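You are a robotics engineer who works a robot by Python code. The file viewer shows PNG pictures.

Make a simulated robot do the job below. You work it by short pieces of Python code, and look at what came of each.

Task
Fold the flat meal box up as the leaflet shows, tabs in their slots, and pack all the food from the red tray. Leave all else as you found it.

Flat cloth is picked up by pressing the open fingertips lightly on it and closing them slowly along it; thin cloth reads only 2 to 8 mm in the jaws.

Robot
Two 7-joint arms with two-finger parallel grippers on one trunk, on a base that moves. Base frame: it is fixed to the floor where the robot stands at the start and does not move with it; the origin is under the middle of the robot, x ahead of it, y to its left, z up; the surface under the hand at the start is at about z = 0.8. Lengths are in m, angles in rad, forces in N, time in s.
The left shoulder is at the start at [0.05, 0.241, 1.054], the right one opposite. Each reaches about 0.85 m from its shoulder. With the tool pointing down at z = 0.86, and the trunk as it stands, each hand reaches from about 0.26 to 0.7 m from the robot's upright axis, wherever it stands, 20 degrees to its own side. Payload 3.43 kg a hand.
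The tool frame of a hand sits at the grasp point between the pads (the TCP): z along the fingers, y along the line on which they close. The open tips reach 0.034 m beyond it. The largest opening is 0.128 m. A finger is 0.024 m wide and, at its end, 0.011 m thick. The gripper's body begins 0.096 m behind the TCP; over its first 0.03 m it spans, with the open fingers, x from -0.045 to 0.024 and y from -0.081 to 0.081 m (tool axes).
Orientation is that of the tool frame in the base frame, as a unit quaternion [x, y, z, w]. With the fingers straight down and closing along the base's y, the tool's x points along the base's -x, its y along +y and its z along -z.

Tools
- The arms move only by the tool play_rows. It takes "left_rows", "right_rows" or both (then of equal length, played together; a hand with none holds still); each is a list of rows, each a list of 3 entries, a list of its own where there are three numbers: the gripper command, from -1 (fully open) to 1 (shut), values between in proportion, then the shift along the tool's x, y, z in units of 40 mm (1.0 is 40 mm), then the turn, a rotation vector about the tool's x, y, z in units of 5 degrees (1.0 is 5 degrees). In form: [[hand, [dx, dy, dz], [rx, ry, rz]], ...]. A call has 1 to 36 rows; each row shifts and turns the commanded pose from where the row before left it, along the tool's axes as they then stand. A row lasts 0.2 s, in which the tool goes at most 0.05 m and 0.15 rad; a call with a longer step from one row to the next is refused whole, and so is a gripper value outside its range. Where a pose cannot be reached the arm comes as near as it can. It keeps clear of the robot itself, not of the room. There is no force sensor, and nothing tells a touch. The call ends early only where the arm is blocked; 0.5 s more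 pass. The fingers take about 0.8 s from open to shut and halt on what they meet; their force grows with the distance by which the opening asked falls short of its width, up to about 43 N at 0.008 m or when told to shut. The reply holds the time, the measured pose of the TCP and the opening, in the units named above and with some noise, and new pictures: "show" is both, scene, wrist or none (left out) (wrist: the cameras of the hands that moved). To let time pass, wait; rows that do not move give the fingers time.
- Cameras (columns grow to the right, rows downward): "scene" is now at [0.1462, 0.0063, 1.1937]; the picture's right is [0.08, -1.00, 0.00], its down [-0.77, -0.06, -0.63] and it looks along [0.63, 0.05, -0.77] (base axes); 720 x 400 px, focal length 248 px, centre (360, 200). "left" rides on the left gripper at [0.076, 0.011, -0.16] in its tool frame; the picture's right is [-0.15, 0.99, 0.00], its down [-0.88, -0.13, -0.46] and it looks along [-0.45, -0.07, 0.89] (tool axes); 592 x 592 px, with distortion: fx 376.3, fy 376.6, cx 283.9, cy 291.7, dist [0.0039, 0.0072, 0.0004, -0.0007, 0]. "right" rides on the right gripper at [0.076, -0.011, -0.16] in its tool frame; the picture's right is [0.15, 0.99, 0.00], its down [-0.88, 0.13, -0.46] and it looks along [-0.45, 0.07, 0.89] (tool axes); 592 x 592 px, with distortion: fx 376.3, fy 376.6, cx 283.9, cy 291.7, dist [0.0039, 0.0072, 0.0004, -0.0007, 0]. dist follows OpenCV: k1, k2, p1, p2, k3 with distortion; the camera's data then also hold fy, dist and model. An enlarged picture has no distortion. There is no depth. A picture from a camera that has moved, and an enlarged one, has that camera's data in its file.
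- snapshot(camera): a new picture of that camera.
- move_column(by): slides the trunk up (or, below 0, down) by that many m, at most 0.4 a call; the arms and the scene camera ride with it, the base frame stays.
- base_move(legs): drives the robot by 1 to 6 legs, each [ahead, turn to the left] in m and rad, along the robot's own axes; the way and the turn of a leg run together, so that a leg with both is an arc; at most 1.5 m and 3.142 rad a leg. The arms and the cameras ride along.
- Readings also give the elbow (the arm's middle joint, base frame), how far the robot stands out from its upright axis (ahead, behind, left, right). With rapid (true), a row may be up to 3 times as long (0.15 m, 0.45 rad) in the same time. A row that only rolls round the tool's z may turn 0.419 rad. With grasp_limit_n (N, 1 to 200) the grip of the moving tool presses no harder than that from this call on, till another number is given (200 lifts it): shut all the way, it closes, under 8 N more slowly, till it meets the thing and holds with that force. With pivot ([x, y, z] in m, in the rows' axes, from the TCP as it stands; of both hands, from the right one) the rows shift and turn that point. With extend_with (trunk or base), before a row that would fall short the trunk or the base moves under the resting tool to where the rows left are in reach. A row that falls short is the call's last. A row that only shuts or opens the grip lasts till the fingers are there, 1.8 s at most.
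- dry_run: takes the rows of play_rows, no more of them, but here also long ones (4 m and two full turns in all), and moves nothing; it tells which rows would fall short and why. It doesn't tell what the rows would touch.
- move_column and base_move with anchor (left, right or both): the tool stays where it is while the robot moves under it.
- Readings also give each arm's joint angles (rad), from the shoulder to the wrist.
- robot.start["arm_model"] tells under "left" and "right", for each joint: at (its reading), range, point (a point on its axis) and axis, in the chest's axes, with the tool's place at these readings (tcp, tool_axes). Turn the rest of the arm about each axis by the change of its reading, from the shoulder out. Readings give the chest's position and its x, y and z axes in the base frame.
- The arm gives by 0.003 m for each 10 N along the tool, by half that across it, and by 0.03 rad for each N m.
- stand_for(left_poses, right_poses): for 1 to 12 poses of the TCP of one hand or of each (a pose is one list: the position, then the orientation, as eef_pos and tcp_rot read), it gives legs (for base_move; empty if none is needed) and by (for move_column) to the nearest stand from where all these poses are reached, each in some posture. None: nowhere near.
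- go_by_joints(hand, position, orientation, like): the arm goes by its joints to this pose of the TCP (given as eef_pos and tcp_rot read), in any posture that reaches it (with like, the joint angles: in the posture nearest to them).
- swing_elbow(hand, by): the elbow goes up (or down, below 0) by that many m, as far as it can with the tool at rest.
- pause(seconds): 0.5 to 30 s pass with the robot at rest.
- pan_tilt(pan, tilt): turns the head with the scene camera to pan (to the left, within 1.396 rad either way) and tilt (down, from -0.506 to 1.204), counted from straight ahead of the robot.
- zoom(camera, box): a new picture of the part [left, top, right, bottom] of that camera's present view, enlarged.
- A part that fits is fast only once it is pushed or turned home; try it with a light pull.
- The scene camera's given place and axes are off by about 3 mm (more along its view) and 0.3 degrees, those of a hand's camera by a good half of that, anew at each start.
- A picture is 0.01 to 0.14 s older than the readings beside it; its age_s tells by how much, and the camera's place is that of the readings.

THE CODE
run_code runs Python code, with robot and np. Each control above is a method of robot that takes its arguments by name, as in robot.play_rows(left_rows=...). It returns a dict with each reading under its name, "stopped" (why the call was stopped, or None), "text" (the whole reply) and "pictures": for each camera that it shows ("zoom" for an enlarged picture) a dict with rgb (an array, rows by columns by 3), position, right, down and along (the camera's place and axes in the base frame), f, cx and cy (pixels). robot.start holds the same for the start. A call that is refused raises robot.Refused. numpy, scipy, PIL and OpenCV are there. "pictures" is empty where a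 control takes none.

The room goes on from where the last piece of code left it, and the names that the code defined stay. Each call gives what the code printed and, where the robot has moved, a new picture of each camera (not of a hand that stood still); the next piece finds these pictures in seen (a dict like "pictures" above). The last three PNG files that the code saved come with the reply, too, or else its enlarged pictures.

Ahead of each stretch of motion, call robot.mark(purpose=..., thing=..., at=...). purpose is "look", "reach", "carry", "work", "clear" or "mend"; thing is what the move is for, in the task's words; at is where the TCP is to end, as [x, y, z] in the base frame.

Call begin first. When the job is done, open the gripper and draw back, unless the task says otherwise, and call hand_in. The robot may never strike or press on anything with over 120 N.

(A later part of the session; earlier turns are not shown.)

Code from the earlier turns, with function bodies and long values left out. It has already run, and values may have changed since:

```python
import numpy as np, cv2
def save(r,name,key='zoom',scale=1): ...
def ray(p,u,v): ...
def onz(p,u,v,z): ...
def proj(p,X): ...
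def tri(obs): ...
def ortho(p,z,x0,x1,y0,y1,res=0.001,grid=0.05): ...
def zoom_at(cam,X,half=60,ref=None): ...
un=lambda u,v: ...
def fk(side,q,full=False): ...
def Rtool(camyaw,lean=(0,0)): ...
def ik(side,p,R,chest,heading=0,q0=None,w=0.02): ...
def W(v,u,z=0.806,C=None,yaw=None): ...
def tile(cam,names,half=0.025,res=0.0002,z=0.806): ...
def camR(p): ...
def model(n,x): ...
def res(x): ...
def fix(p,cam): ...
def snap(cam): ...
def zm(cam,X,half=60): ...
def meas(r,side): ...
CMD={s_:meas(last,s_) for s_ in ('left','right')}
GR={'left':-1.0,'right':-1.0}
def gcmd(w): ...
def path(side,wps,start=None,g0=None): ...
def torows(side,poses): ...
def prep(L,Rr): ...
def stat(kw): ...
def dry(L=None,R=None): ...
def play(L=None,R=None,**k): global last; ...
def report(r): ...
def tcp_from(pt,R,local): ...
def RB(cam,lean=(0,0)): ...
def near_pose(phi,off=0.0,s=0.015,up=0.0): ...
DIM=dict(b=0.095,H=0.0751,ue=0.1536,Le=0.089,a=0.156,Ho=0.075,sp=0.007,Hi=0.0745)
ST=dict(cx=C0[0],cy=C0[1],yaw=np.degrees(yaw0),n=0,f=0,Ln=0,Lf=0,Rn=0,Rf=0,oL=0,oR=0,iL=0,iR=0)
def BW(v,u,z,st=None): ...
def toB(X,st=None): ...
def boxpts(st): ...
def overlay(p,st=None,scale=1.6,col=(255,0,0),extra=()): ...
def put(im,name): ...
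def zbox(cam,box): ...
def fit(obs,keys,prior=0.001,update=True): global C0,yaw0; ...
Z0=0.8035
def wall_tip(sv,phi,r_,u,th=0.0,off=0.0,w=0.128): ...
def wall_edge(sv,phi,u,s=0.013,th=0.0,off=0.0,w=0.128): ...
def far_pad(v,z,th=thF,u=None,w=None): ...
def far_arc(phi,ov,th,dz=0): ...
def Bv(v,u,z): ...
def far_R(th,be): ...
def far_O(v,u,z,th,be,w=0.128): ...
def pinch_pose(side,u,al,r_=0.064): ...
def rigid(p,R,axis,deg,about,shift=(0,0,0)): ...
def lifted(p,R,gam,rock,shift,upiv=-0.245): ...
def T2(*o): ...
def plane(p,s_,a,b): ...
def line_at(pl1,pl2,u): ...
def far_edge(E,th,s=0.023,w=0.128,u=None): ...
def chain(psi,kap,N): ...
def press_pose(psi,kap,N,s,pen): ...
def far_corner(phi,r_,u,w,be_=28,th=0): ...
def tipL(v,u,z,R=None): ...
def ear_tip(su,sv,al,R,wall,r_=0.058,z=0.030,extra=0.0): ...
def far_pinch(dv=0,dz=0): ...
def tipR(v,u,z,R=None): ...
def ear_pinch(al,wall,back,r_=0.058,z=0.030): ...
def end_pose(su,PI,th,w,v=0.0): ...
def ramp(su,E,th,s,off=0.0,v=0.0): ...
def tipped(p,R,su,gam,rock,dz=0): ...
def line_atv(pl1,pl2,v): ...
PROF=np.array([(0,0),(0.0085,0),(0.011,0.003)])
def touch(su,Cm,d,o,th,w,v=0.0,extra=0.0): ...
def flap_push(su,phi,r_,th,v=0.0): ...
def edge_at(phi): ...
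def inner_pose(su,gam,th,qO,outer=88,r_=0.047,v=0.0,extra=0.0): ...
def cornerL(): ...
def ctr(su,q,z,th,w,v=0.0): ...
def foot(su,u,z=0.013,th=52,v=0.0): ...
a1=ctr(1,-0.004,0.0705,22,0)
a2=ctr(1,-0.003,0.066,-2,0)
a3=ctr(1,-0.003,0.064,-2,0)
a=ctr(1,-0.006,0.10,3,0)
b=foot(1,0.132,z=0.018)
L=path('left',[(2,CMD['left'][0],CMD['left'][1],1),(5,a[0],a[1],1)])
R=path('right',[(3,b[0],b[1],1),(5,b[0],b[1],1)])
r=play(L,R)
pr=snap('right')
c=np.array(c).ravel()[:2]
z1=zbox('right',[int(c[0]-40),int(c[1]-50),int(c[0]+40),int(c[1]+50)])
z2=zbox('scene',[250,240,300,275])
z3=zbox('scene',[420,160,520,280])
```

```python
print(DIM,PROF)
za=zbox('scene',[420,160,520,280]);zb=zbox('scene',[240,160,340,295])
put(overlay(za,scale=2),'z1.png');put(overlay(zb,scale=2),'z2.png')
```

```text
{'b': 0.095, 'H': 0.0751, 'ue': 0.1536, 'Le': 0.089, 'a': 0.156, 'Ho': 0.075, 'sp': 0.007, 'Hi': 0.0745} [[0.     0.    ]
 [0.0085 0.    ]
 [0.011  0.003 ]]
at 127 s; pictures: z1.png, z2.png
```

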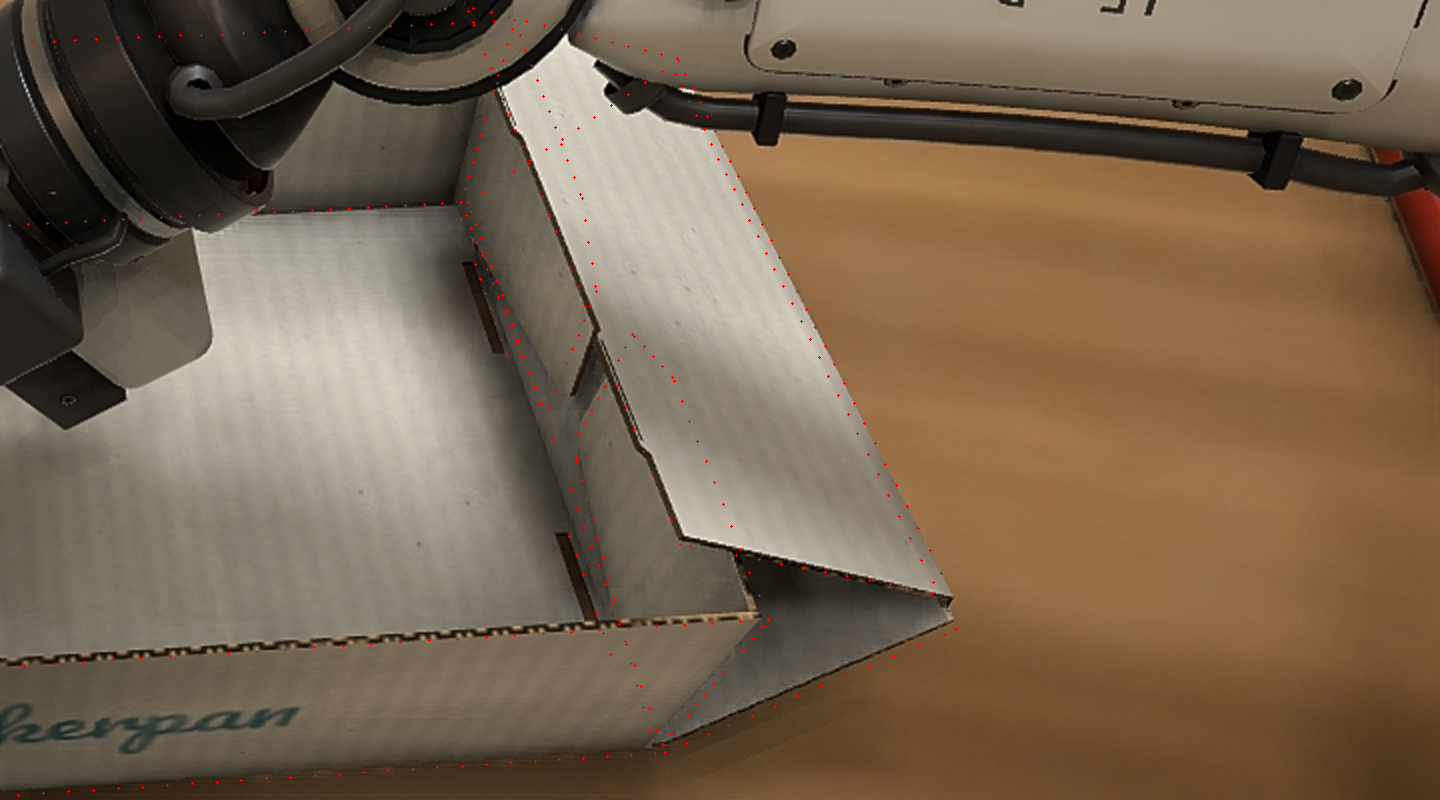

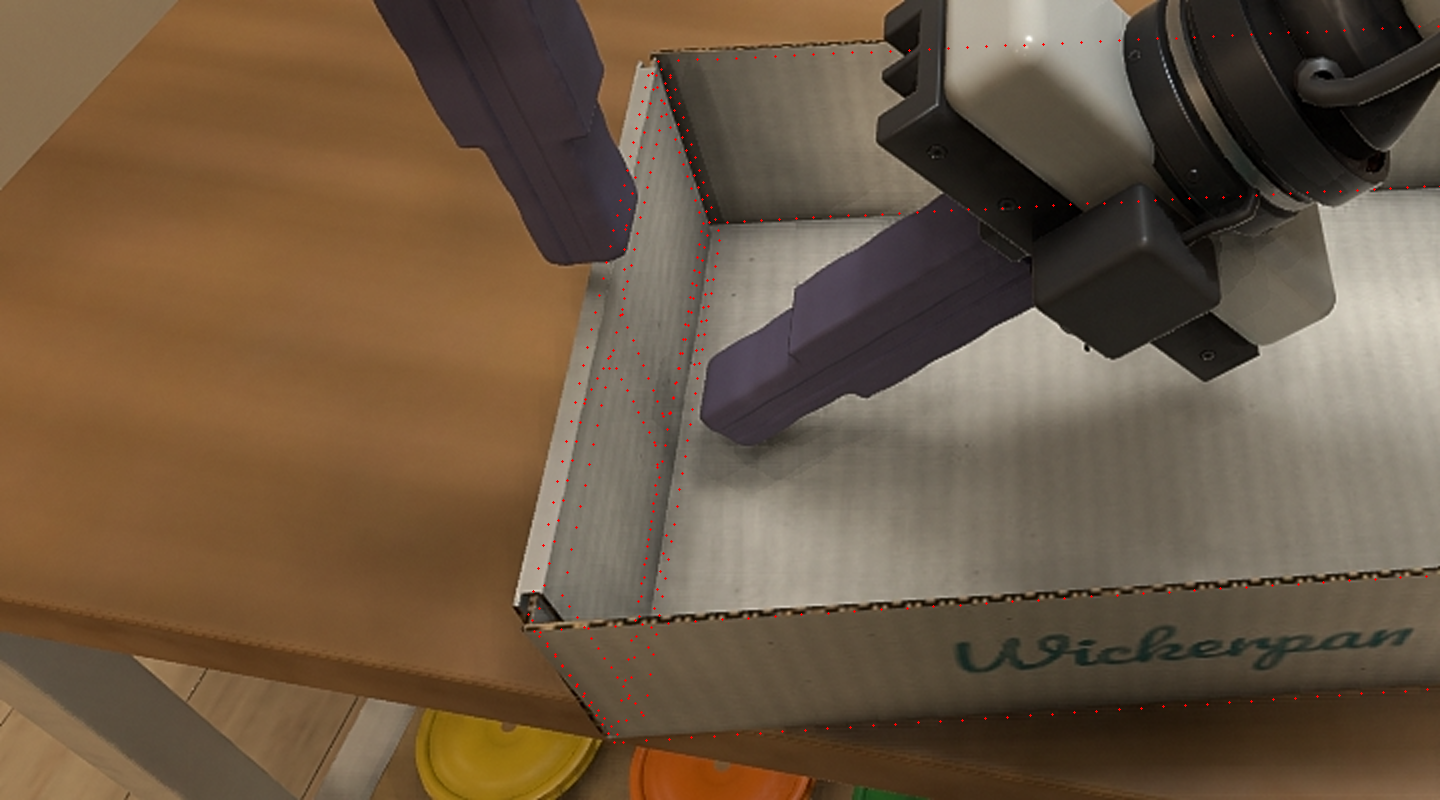

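```python
fit([(za,2,'slotRf+',467,263),(za,2,'slotRf-',499,352),(za,2,'slotRn+',561,535),(za,2,'wallRn',758,613),(za,2,'outRn',950,617),(za,2,'inRn',683,539),
     (zb,2,'wallLn',527,628),(zb,2,'wallLf',656,52),(zb,2,'baseLn',607,735)],['cx','cy','yaw','n','f','oR','iR'])
from scipy.spatial import cKDTree
def wid(g): return (1-g)/2*0.128
def handpts(p,R,g,step=0.006):
    w=wid(g);P=[]
    def box(x0,x1,y0,y1,z0,z1):
        gx,gy,gz=[np.linspace(a,b,max(2,int(abs(b-a)/step)+2)) for a,b in((x0,x1),(y0,y1),(z0,z1))]
        G=np.stack(np.meshgrid(gx,gy,gz,indexing='ij'),-1);m=np.ones(G.shape[:3],bool);m[1:-1,1:-1,1:-1]=False;P.append(G[m])
    for s_ in(1,-1):
        box(-.012,.012,s_*w/2,s_*(w/2+.011),0.002,.034);box(-.013,.013,s_*w/2,s_*(w/2+.017),-.096,0.002)
    box(-.045,.024,-.081,.081,-.126,-.096);box(-.045,.03,-.078,.078,-.165,-.126);box(-.045,.045,-.045,.045,-.29,-.165);box(.05,.1,-.03,.03,-.19,-.145)
    return np.vstack(P)@R.T+p
def panel(a,b,c,step=0.005):
    n1=int(np.linalg.norm(b-a)/step)+2;n2=int(np.linalg.norm(c-a)/step)+2
    return (a+np.linspace(0,1,n1)[:,None,None]*(b-a)+np.linspace(0,1,n2)[None,:,None]*(c-a)).reshape(-1,3)
def boxcloud(st=None):
    P=boxpts(st or ST);o=[]
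    for nv in 'nf': o.append(panel(P['baseL'+nv],P['baseR'+nv],P['wallL'+nv]))
    for nu in 'LR':
        o.append(panel(P['eh'+nu+'n'],P['eh'+nu+'f'],P['out'+nu+'n']));o.append(panel(P['sp'+nu+'n'],P['sp'+nu+'f'],P['in'+nu+'n']))
    return np.vstack(o)
def clear(L,R,env=None):
    T_=cKDTree(boxcloud() if env is None else env);n=max(len(L or[]),len(R or[]))
    for i in range(n):
        a=handpts(*(L[min(i,len(L)-1)] if L else (*CMD['left'],GR['left'])));b=handpts(*(R[min(i,len(R)-1)] if R else (*CMD['right'],GR['right'])))
        print(i+1,'hands %.3f  L-env %.3f  R-env %.3f  zmin %.3f %.3f'%(cKDTree(a).query(b)[0].min(),T_.query(a)[0].min(),T_.query(b)[0].min(),a[:,2].min()-Z0,b[:,2].min()-Z0))
def outer_pose(su,q,z,th,w):
    t=np.radians(th);return end_pose(su,np.array([q,z])+w*np.array([-np.cos(t),np.sin(t)]),th,w)
Rh=RB(0,(20,-90));hold=lambda u,z:tcp_from(BW(0,u,z),Rh,[0,0,0.034])
f1=foot(1,0.03,z=0.07,th=42);f2=foot(1,-0.085,z=0.125,th=33)
A0=outer_pose(-1,0.060,0.085,28,0.09);A1=outer_pose(-1,0.061,0.050,28,0.09)
R=path('right',[(4,f1[0],f1[1],1),(8,f2[0],f2[1],0.3),(12,A0[0],A0[1],A0[2]),(15,*A1)])
L=path('left',[(3,ctr(1,-0.01,0.105,6,0)[0],ctr(1,-0.01,0.105,6,0)[1],1),(8,hold(0.085,0.08),Rh,1),(12,hold(0.04,0.012),Rh,1),(13,hold(0.04,0.001),Rh,1),(15,hold(0.038,-0.0065),Rh,1)])
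clear(L,R);print(dry(L,R))
```

```text
{'cx': 0.4909, 'cy': -0.0059, 'yaw': 3.5921, 'n': 86.4616, 'f': 85.7253, 'oR': 47.3123, 'iR': 110.6501} res mm [-0.  -0.5 -0.2  0.2 -0.2 -0.9 -0.3  0.4 -0.4  2.1 -0.4 -0.6 -0.2 -0.3
 -0.6 -0.2  2.4  0.6]
1 hands 0.055  L-env 0.026  R-env 0.023  zmin 0.101 0.015
2 hands 0.057  L-env 0.028  R-env 0.040  zmin 0.103 0.029
3 hands 0.065  L-env 0.029  R-env 0.034  zmin 0.104 0.046
4 hands 0.081  L-env 0.027  R-env 0.029  zmin 0.102 0.063
5 hands 0.095  L-env 0.025  R-env 0.045  zmin 0.098 0.076
6 hands 0.113  L-env 0.029  R-env 0.067  zmin 0.092 0.091
7 hands 0.128  L-env 0.041  R-env 0.049  zmin 0.084 0.103
8 hands 0.135  L-env 0.047  R-env 0.029  zmin 0.076 0.107
9 hands 0.139  L-env 0.053  R-env 0.016  zmin 0.063 0.103
10 hands 0.141  L-env 0.060  R-env 0.023  zmin 0.044 0.096
11 hands 0.141  L-env 0.049  R-env 0.026  zmin 0.025 0.088
12 hands 0.138  L-env 0.032  R-env 0.025  zmin 0.008 0.080
13 hands 0.139  L-env 0.021  R-env 0.016  zmin -0.003 0.068
14 hands 0.141  L-env 0.016  R-env 0.010  zmin -0.008 0.052
15 hands 0.142  L-env 0.013  R-env 0.003  zmin -0.010 0.045
left_rows 15 max step 0.024 m 0.049 rad
right_rows 15 max step 0.036 m 0.044 rad
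every row is in reach
None
at 127 s; pictures: scene
```

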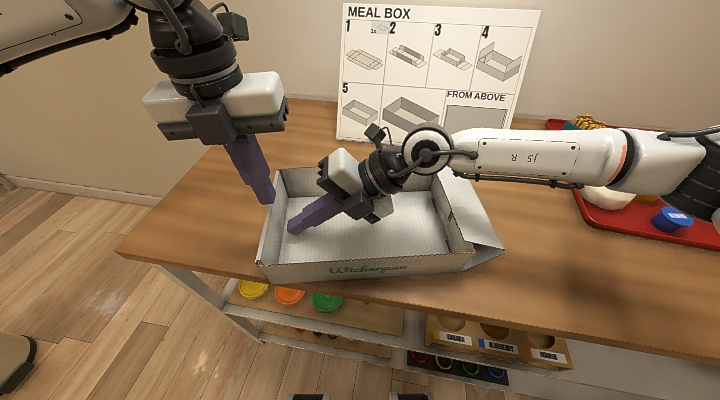

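```python
A1=outer_pose(-1,0.061,0.052,28,0.09);A2=outer_pose(-1,0.040,0.051,26,0.083);A3=outer_pose(-1,0.020,0.051,23,0.074)
A4=inner_pose(-1,108,18,0.007,86);A5=inner_pose(-1,114,16,0.004,88)
R=path('right',[(4,f1[0],f1[1],1),(8,f2[0]+[0,0,0.005],f2[1],0.3),(12,*A0),(15,*A1),(17,*A2),(19,*A3),(21,*A4),(22,*A5)])
L=path('left',[(3,ctr(1,-0.012,0.105,6,0)[0],ctr(1,-0.01,0.105,6,0)[1],1),(8,hold(0.07,0.08),Rh,1),(12,hold(0.024,0.012),Rh,1),(13,hold(0.022,0.001),Rh,1),(15,hold(0.02,-0.0065),Rh,1),(22,hold(0.02,-0.0065),Rh,1)])
print(dry(L,R))
robot.mark(purpose='mend',thing='meal box right end wall',at=list(map(float,A5[0])))
r=play(L,R)
za=zbox('scene',[400,160,520,280]);save(za,'z1.png',scale=2)
```

```text
108 PI [-0.0416  0.0663] w 0.0511 O tip z 0.050
114 PI [-0.0432  0.0617] w 0.0491 O tip z 0.048
left_rows 22 max step 0.024 m 0.049 rad
right_rows 22 max step 0.036 m 0.044 rad
every row is in reach
None
t 132.2 stopped None chest [0.0741, 0.0002, 1.0564]
  left [0.4891 0.0273 0.836 ] meas-cmd mm [0.2 1.6 7.1] rot deg [ 0.2 -0.2 -0.2] w 0.0 q [1.513, 0.578, -1.499, 1.92, -1.546, 1.283, 1.395]
  right [ 0.4988 -0.1513  0.8909] meas-cmd mm [-1.2  0.  -0.2] rot deg [-0.4 -0.1 -0. ] w 0.0543 q [1.799, 0.864, -1.655, 1.913, -1.246, 1.379, 0.97]
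at 132 s; pictures: scene, right, left, z1.png
```

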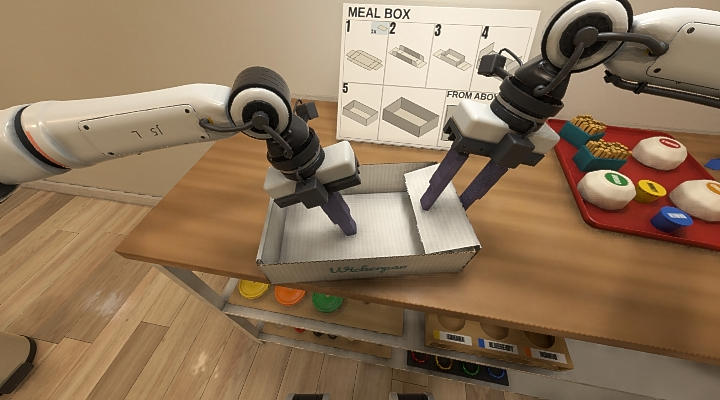

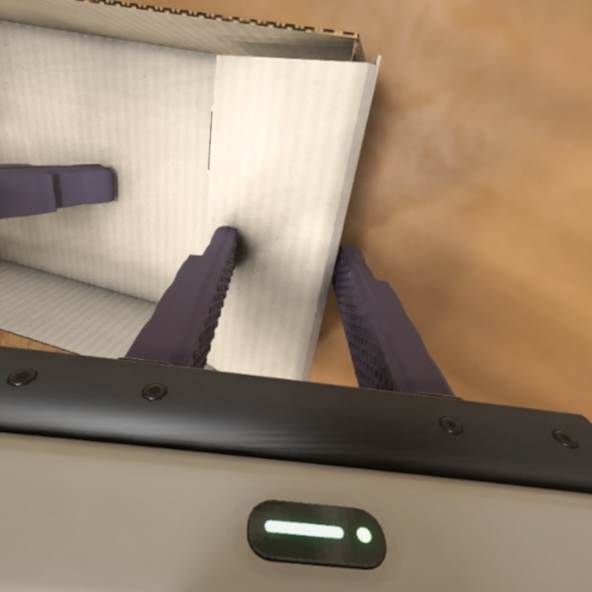

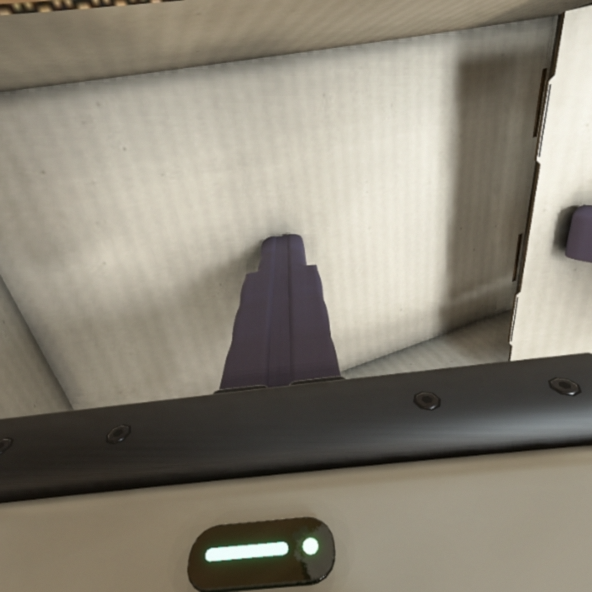

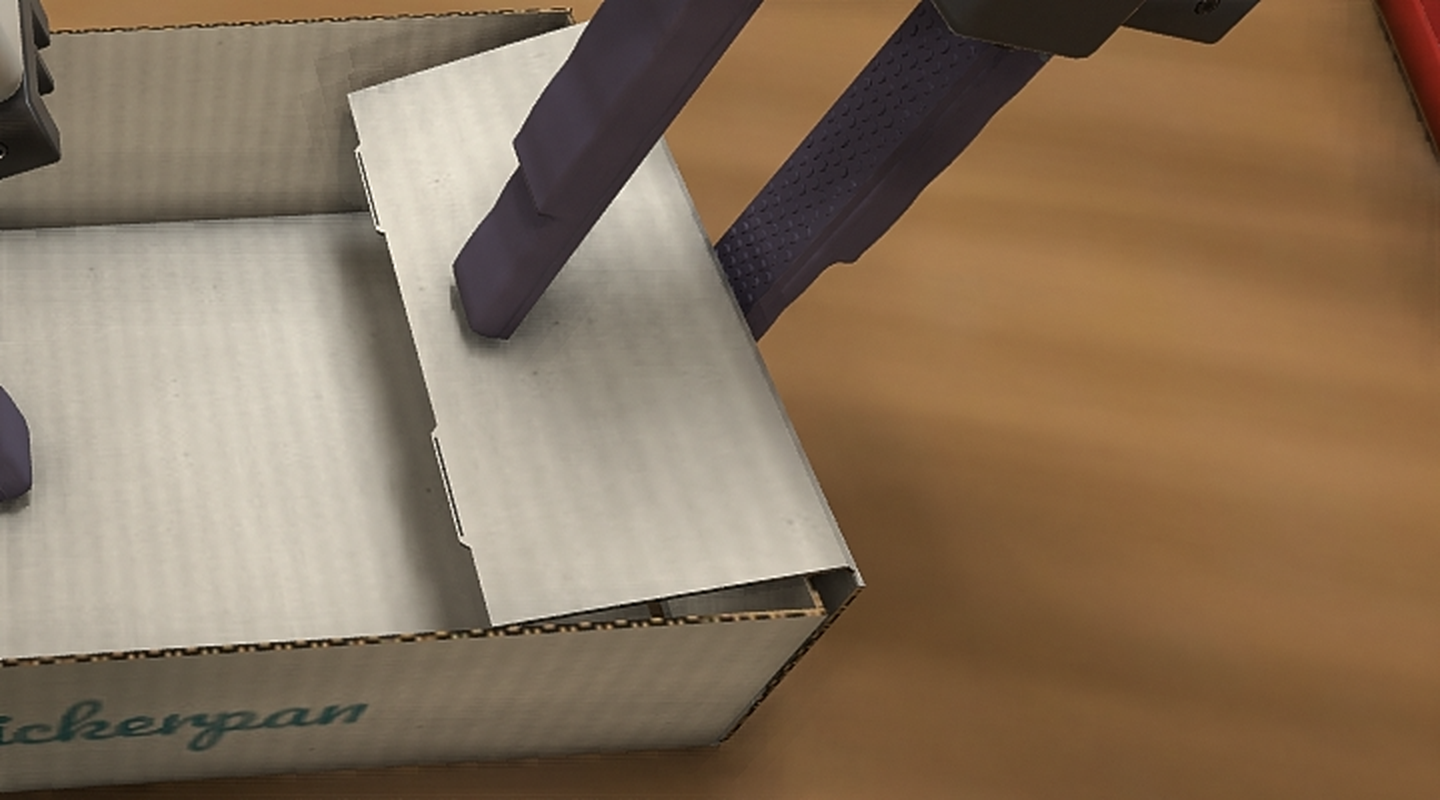

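```python
print(robot.snapshot(camera='right').get('right_width'))
seq=[(121,13.5,.002,89),(131,11,.0015,89.5),(141,8,.001,90),(150,5.5,.001,90),(158,3.5,.001,90),(165,2,.001,90),(171,1,.001,90),(176,0,.001,90)]
R=[inner_pose(-1,*a) for a in seq]
e1=end_pose(-1,(-0.0045,0.0345),0,0.003);e2=end_pose(-1,(-0.0015,0.0345),-2,0);e3=end_pose(-1,(-0.0005,0.0345),-3.5,0)
R+=[e1,e2,e3,e3]
print(dry(None,R))
robot.mark(purpose='mend',thing='meal box right inner wall',at=list(map(float,e3[0])))
r=play(None,R)
za=zbox('scene',[425,205,490,265]);save(za,'z1.png',scale=2)
pl=snap('left');c=np.array(proj(pl,BW(0.05,-0.15,0)));print(c)
z1=zbox('left',[int(min(c[0]-45,500)),int(c[1]-50),int(min(c[0]+45,590)),int(c[1]+50)]); save(z1,'z2.png',scale=1.5)
```

```text
None
121 PI [-0.0428  0.0564] w 0.0460 O tip z 0.046
131 PI [-0.0398  0.0492] w 0.0421 O tip z 0.041
141 PI [-0.0357  0.0428] w 0.0371 O tip z 0.038
150 PI [-0.0305  0.0377] w 0.0317 O tip z 0.035
158 PI [-0.0253  0.0338] w 0.0263 O tip z 0.032
165 PI [-0.0203  0.031 ] w 0.0213 O tip z 0.030
171 PI [-0.0157  0.029 ] w 0.0167 O tip z 0.029
176 PI [-0.0117  0.0278] w 0.0127 O tip z 0.028
right_rows 12 max step 0.007 m 0.052 rad
every row is in reach
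None
t 135.1 stopped None chest [0.0742, -0.0, 1.0563]
  left [0.489  0.0257 0.8369] meas-cmd mm [0.1 0.  8. ] rot deg [-0.2 -0.3 -0.2] w 0.0 q [1.513, 0.578, -1.497, 1.92, -1.545, 1.281, 1.395]
  right [ 0.4992 -0.1595  0.8723] meas-cmd mm [-1.3 -0.5  0.4] rot deg [ 1.2 -0.1 -0.3] w 0.0064 q [1.854, 0.679, -1.751, 1.897, -1.382, 1.538, 1.133]
[535.1198 101.2743]
at 135 s; pictures: scene, right, z1.png, z2.png
```

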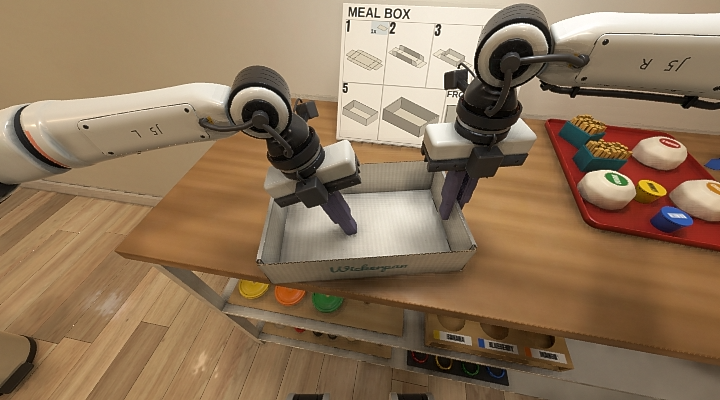

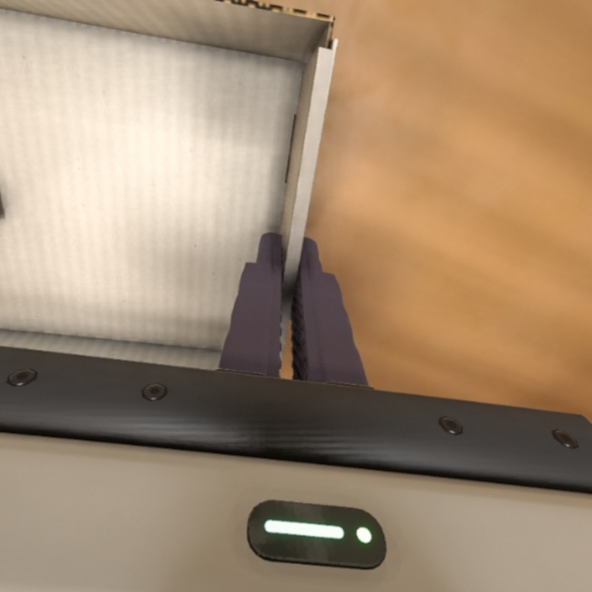

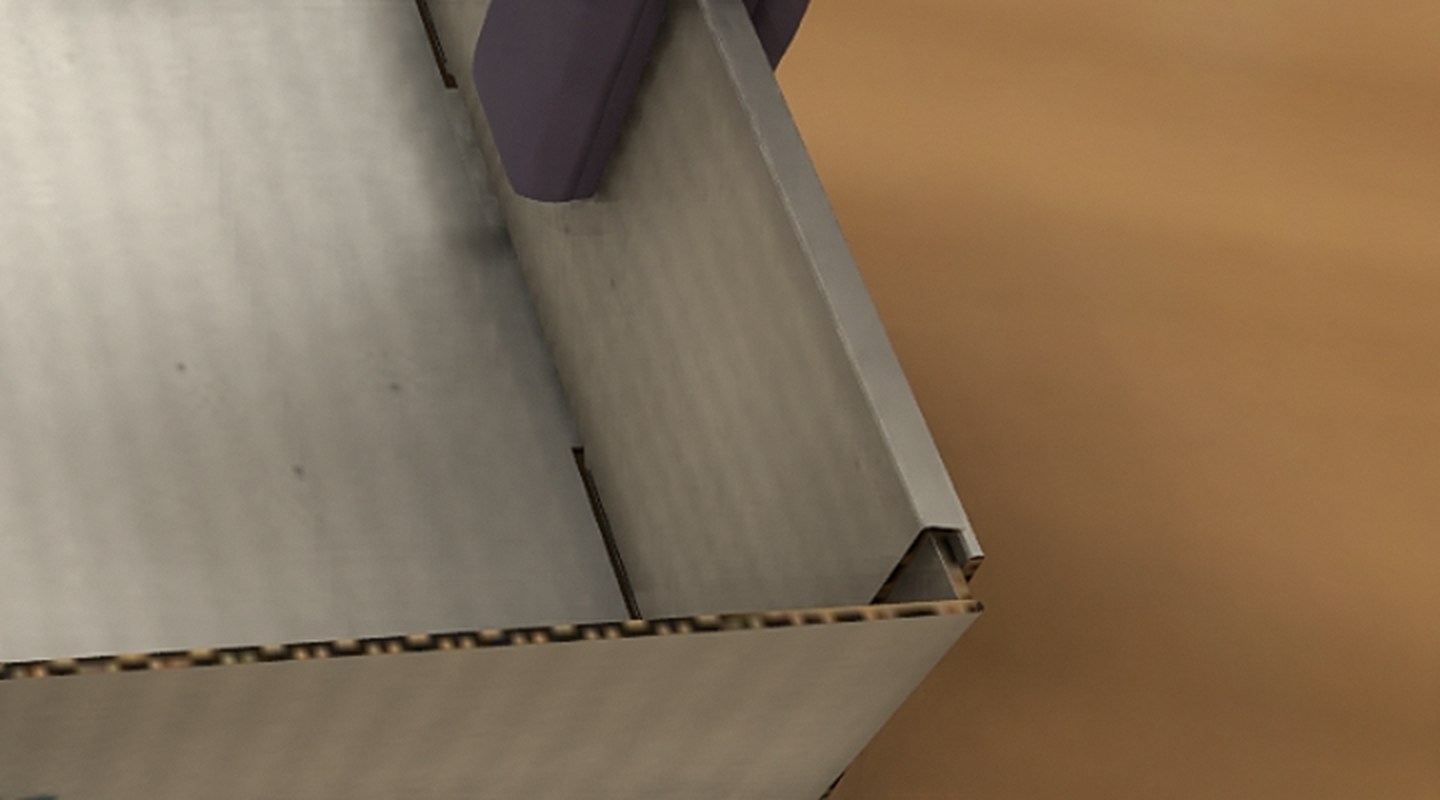

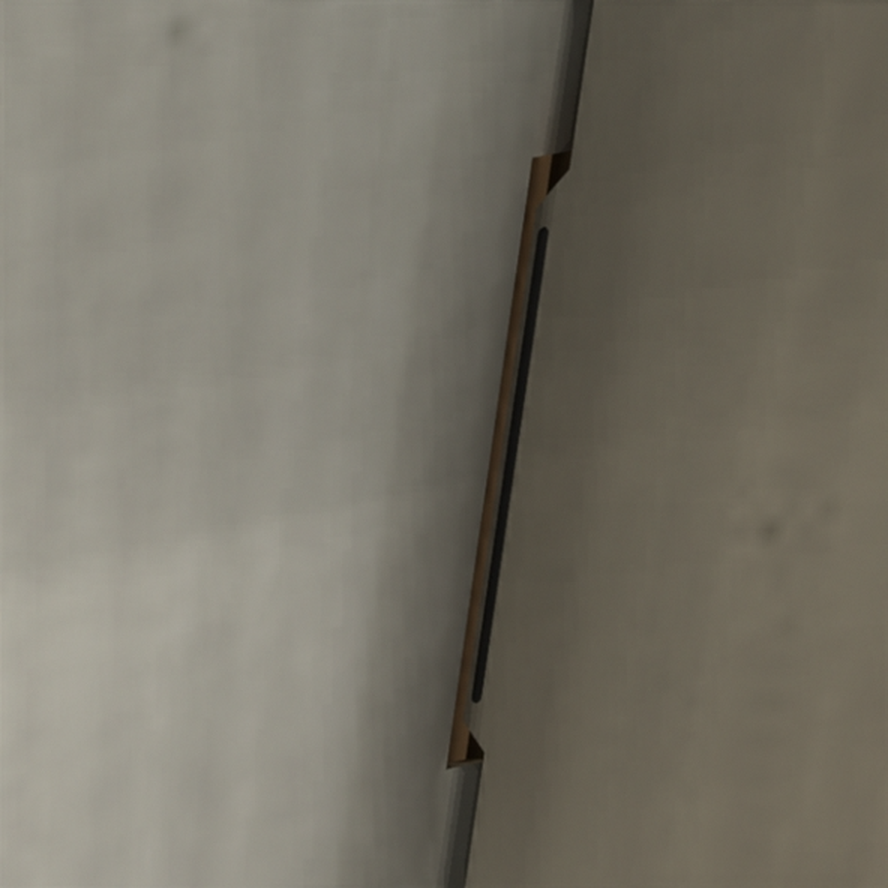

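```python
ST['oR']=90;ST['iR']=180
dS=np.array([0.035,0,0]);ST0=dict(ST)
pR0,RR0=CMD['right'];h1=hold(0.015,0.016)
ST['cx']+=0.035;C0=np.array([ST['cx'],ST['cy']])
m1=foot(-1,0.035,z=0.03,th=32);m2=foot(-1,0.072,z=0.02,th=49)
R=path('right',[(2,pR0,RR0,1),(7,pR0+dS,RR0,1)])
L=path('left',[(2,h1,Rh,1),(5,m1[0]-[0.008,0,0],m1[1],1),(8,*m2)])
clear(L,R);print(dry(L,R))
```

```text
1 hands 0.054  L-env 0.024  R-env 0.002  zmin -0.000 0.034
2 hands 0.050  L-env 0.037  R-env 0.002  zmin 0.012 0.034
3 hands 0.047  L-env 0.038  R-env 0.002  zmin 0.018 0.034
4 hands 0.037  L-env 0.044  R-env 0.001  zmin 0.022 0.034
5 hands 0.030  L-env 0.051  R-env 0.001  zmin 0.024 0.034
6 hands 0.030  L-env 0.048  R-env 0.000  zmin 0.021 0.034
7 hands 0.032  L-env 0.041  R-env 0.001  zmin 0.014 0.034
8 hands 0.039  L-env 0.026  R-env 0.001  zmin 0.012 0.034
left_rows 8 max step 0.022 m 0.099 rad
right_rows 8 max step 0.010 m 0.000 rad
every row is in reach
None
at 135 s; pictures: scene
```

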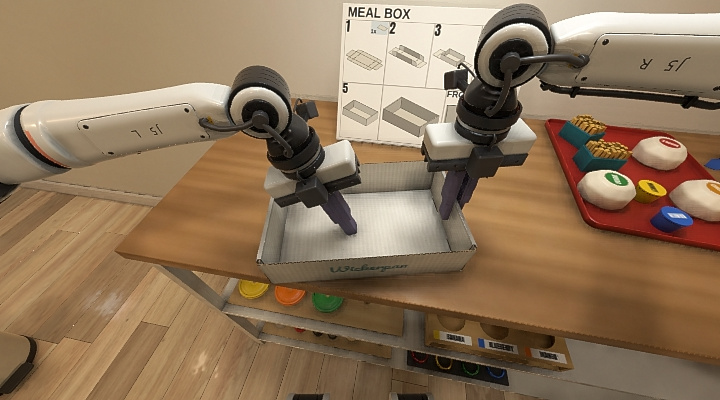

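```python
robot.mark(purpose='carry',thing='meal box',at=list(map(float,pR0+dS)))
r=play(L,R)
za=zbox('scene',[390,150,490,265]);zb=zbox('scene',[245,150,345,275])
put(overlay(za,scale=2),'z1.png');put(overlay(zb,scale=2),'z2.png')
pl=snap('left');c=np.array(proj(pl,BW(0.05,-0.15,0)));print(c)
z3=zbox('left',[int(c[0]-45),int(c[1]-50),int(c[0]+45),int(c[1]+50)]); put(overlay(z3,scale=1.5,extra=[boxpts(ST)['slotRf+'],boxpts(ST)['slotRf-']]),'z3.png')
```

```text
t 137.1 stopped None chest [0.0742, -0.0001, 1.059]
  left [ 0.5294 -0.0534  0.8437] meas-cmd mm [ 0.6 -1.3 -2.1] rot deg [-0.2 -0.1  0.1] w 0.0 q [1.253, 0.574, -1.361, 1.787, -1.492, 0.857, 1.126]
  right [ 0.5338 -0.1592  0.8743] meas-cmd mm [-1.7 -0.2  2.4] rot deg [1.2 0.  0.2] w 0.0059 q [1.831, 0.63, -1.749, 1.752, -1.391, 1.546, 1.033]
[329.0233 132.5762]
at 137 s; pictures: scene, right, left, z1.png, z2.png, z3.png
```

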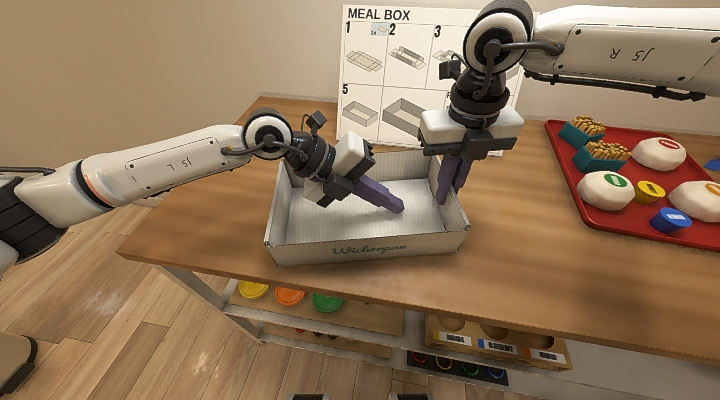

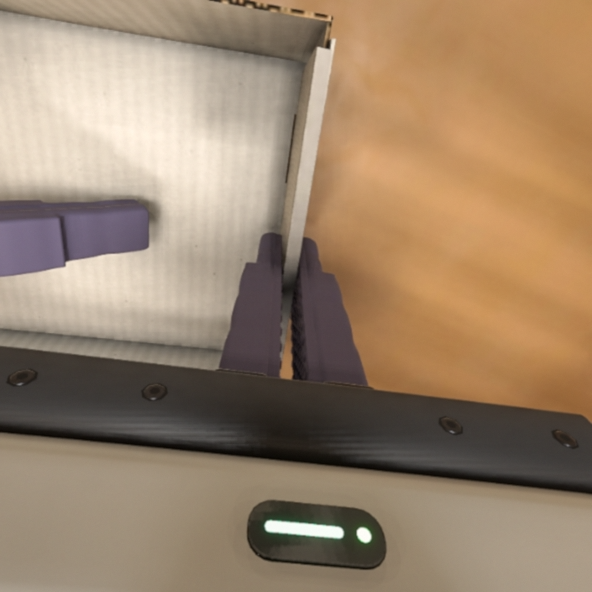

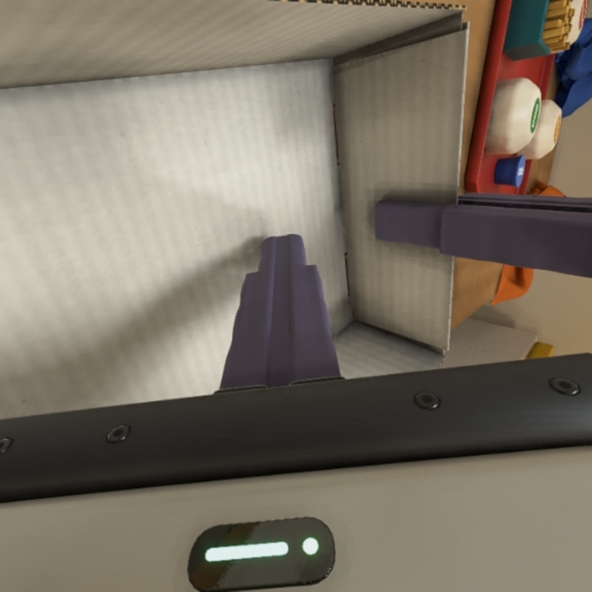

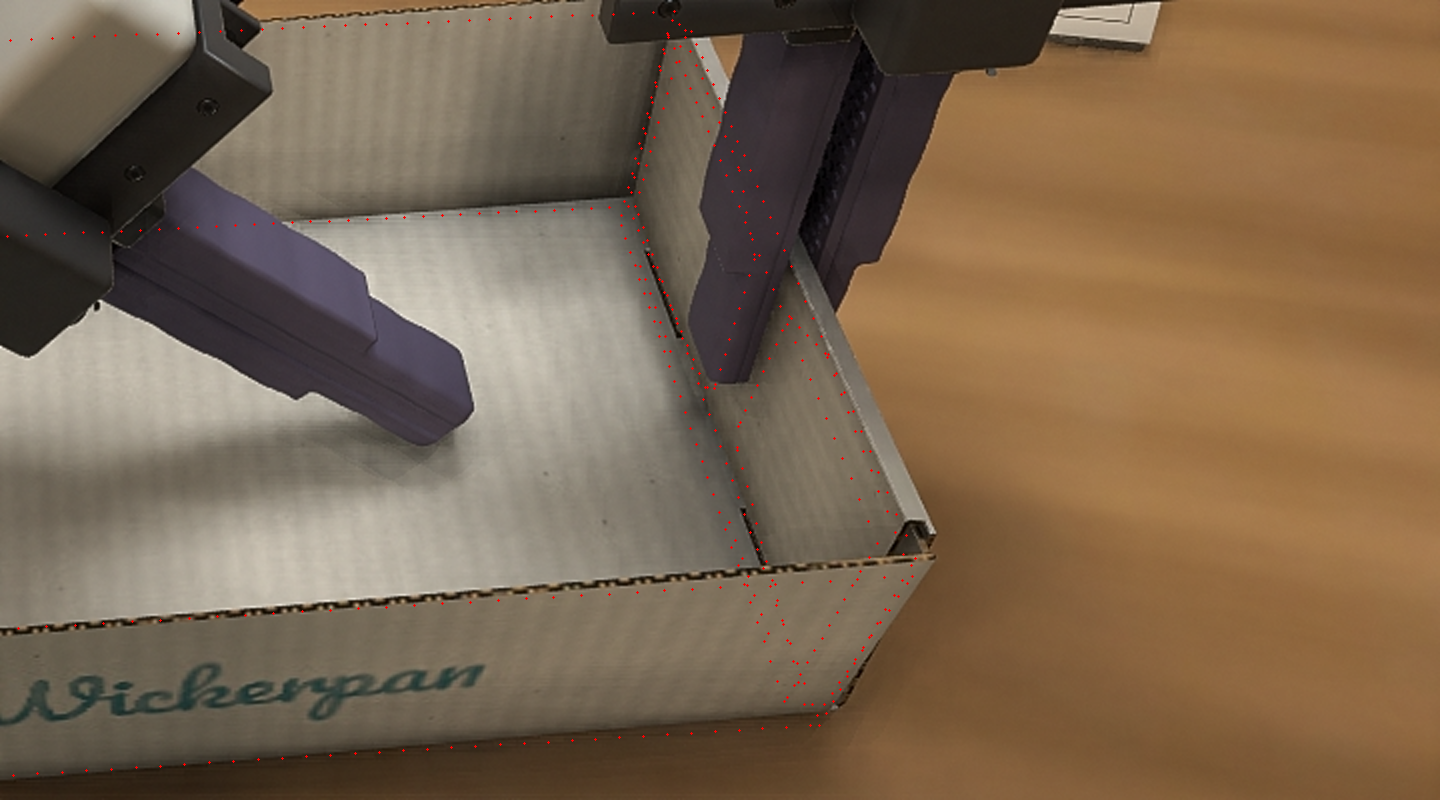

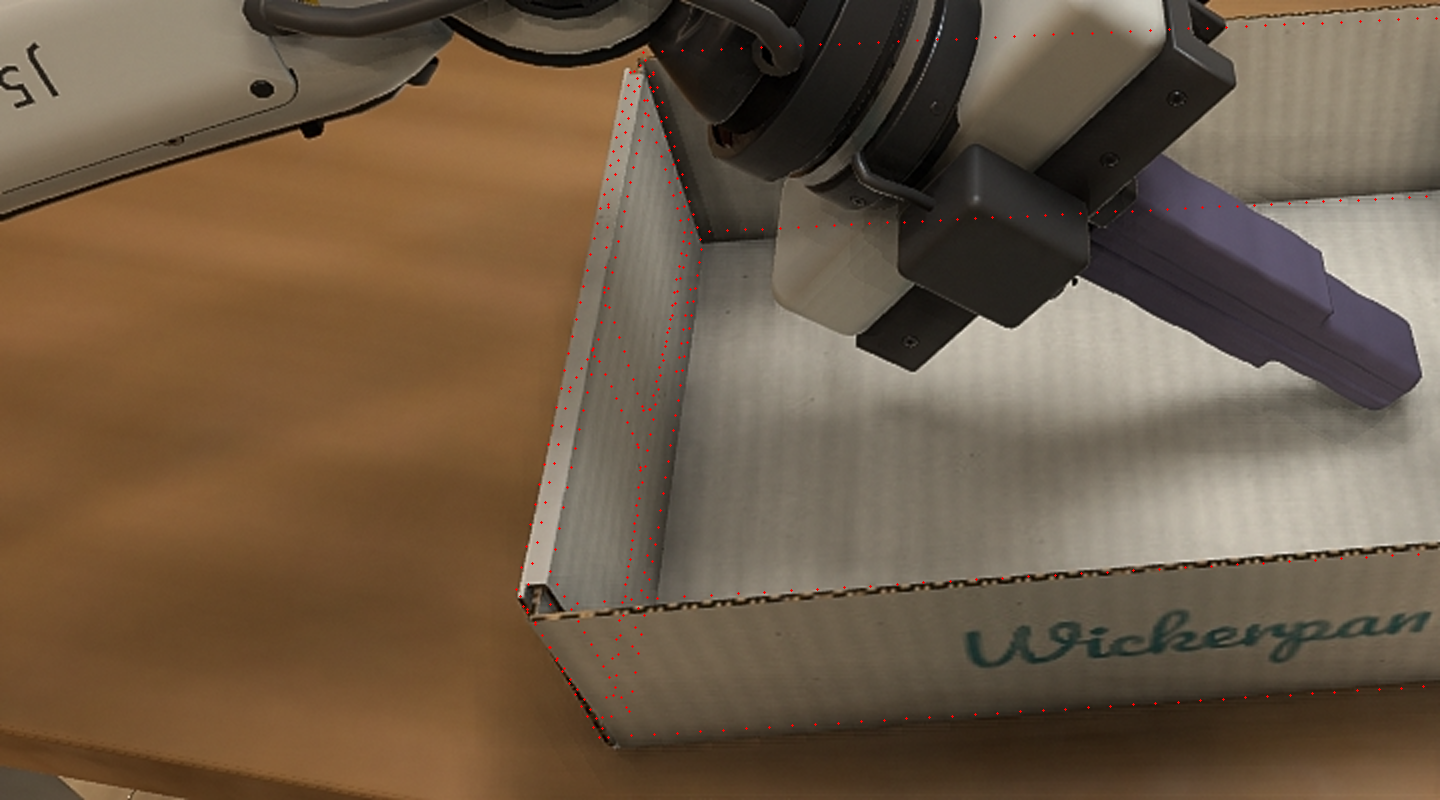

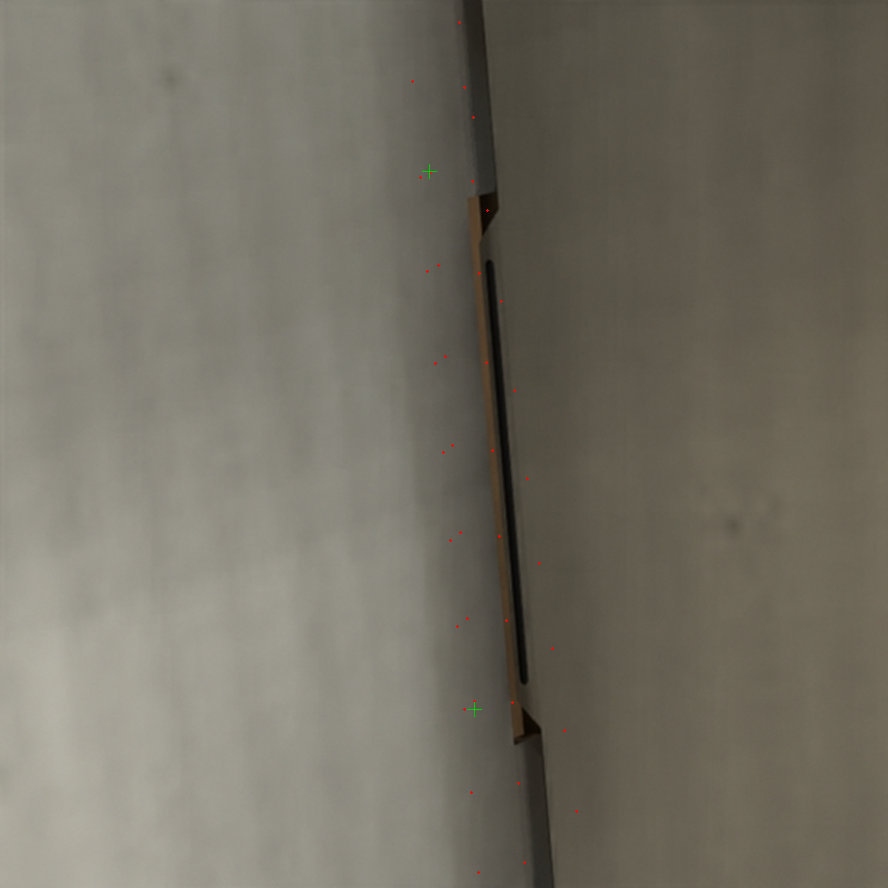

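```python
ST['cx']-=0.0012;ST['yaw']+=0.4;C0=np.array([ST['cx'],ST['cy']]);yaw0=np.radians(ST['yaw'])
d1=end_pose(-1,(-0.0022,0.0325),-1,0)
o1=ctr(-1,-0.0022,0.0325,-1,0);gO=gcmd(0.02)
robot.mark(purpose='clear',thing='meal box right end wall',at=list(map(float,d1[0])))
r=play(None,[d1,(d1[0],d1[1],gO)])
u1=ctr(-1,-0.002,0.075,2,0.02);u2=ctr(-1,0.0,0.094,16,0.008);u3=ctr(-1,0.002,0.087,40,0);u4=ctr(-1,-0.002,0.0765,46,0);u5=ctr(-1,-0.0055,0.0725,46,0)
R=path('right',[(2,*u1),(4,*u2),(7,*u3),(9,*u4),(11,*u5),(13,*u5)])
L=path('left',[(2,CMD['left'][0],CMD['left'][1],1),(5,*foot(-1,0.115,z=0.017,th=51)),(8,*foot(-1,0.139,z=0.015)),(10,*foot(-1,0.1445,z=0.015)),(13,*foot(-1,0.1505,z=0.0155))])
clear(L,R);print(dry(L,R))
robot.mark(purpose='work',thing='meal box right inner wall',at=list(map(float,L[-1][0])))
r=play(L,R)
za=zbox('scene',[410,190,480,250]);save(za,'z1.png',scale=2)
pl=snap('left');c=np.array(proj(pl,BW(0.05,-0.15,0)));print(c)
z3=zbox('left',[int(c[0]-45),int(c[1]-50),int(c[0]+45),int(c[1]+50)]); save(z3,'z3.png',scale=1.5)
```

```text
t 138.6 stopped None chest [0.0743, 0.0, 1.0589]
  left [ 0.5295 -0.0531  0.8435] meas-cmd mm [ 0.7 -1.  -2.3] rot deg [-0.1 -0.   0.2] w 0.0 q [1.253, 0.576, -1.361, 1.789, -1.494, 0.857, 1.127]
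  right [ 0.5352 -0.1597  0.873 ] meas-cmd mm [-0.2 -1.   3. ] rot deg [-0.  -0.3  0.1] w 0.0199 q [1.822, 0.646, -1.742, 1.758, -1.389, 1.529, 1.019]
1 hands 0.049  L-env 0.026  R-env 0.006  zmin 0.012 0.050
2 hands 0.065  L-env 0.026  R-env 0.005  zmin 0.012 0.074
3 hands 0.078  L-env 0.031  R-env 0.013  zmin 0.011 0.085
4 hands 0.073  L-env 0.034  R-env 0.018  zmin 0.010 0.090
5 hands 0.066  L-env 0.027  R-env 0.018  zmin 0.008 0.088
6 hands 0.061  L-env 0.017  R-env 0.015  zmin 0.007 0.084
7 hands 0.055  L-env 0.009  R-env 0.011  zmin 0.007 0.080
8 hands 0.046  L-env 0.004  R-env 0.005  zmin 0.006 0.074
9 hands 0.039  L-env 0.002  R-env 0.003  zmin 0.006 0.069
10 hands 0.034  L-env 0.002  R-env 0.002  zmin 0.006 0.066
11 hands 0.030  L-env 0.002  R-env 0.003  zmin 0.006 0.065
12 hands 0.028  L-env 0.002  R-env 0.003  zmin 0.007 0.065
13 hands 0.027  L-env 0.001  R-env 0.003  zmin 0.007 0.065
left_rows 13 max step 0.018 m 0.012 rad
right_rows 13 max step 0.024 m 0.140 rad
every row is in reach
None
t 141.5 stopped None chest [0.0742, -0.0005, 1.0601]
  left [ 0.5316 -0.1284  0.8409] meas-cmd mm [-1.7  0.9  1. ] rot deg [-0.   0.2  0. ] w 0.0 q [1.241, 0.37, -1.389, 1.655, -1.581, 0.782, 1.204]
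  right [ 0.5362 -0.1822  0.9087] meas-cmd mm [-0.7 -1.8  9.1] rot deg [ 0.6 -0.6 -0.4] w 0.0003 q [1.508, 1.086, -1.459, 1.686, -0.873, 1.23, 0.422]
[245.6207 156.0766]
at 142 s; pictures: scene, right, left, z1.png, z3.png
```

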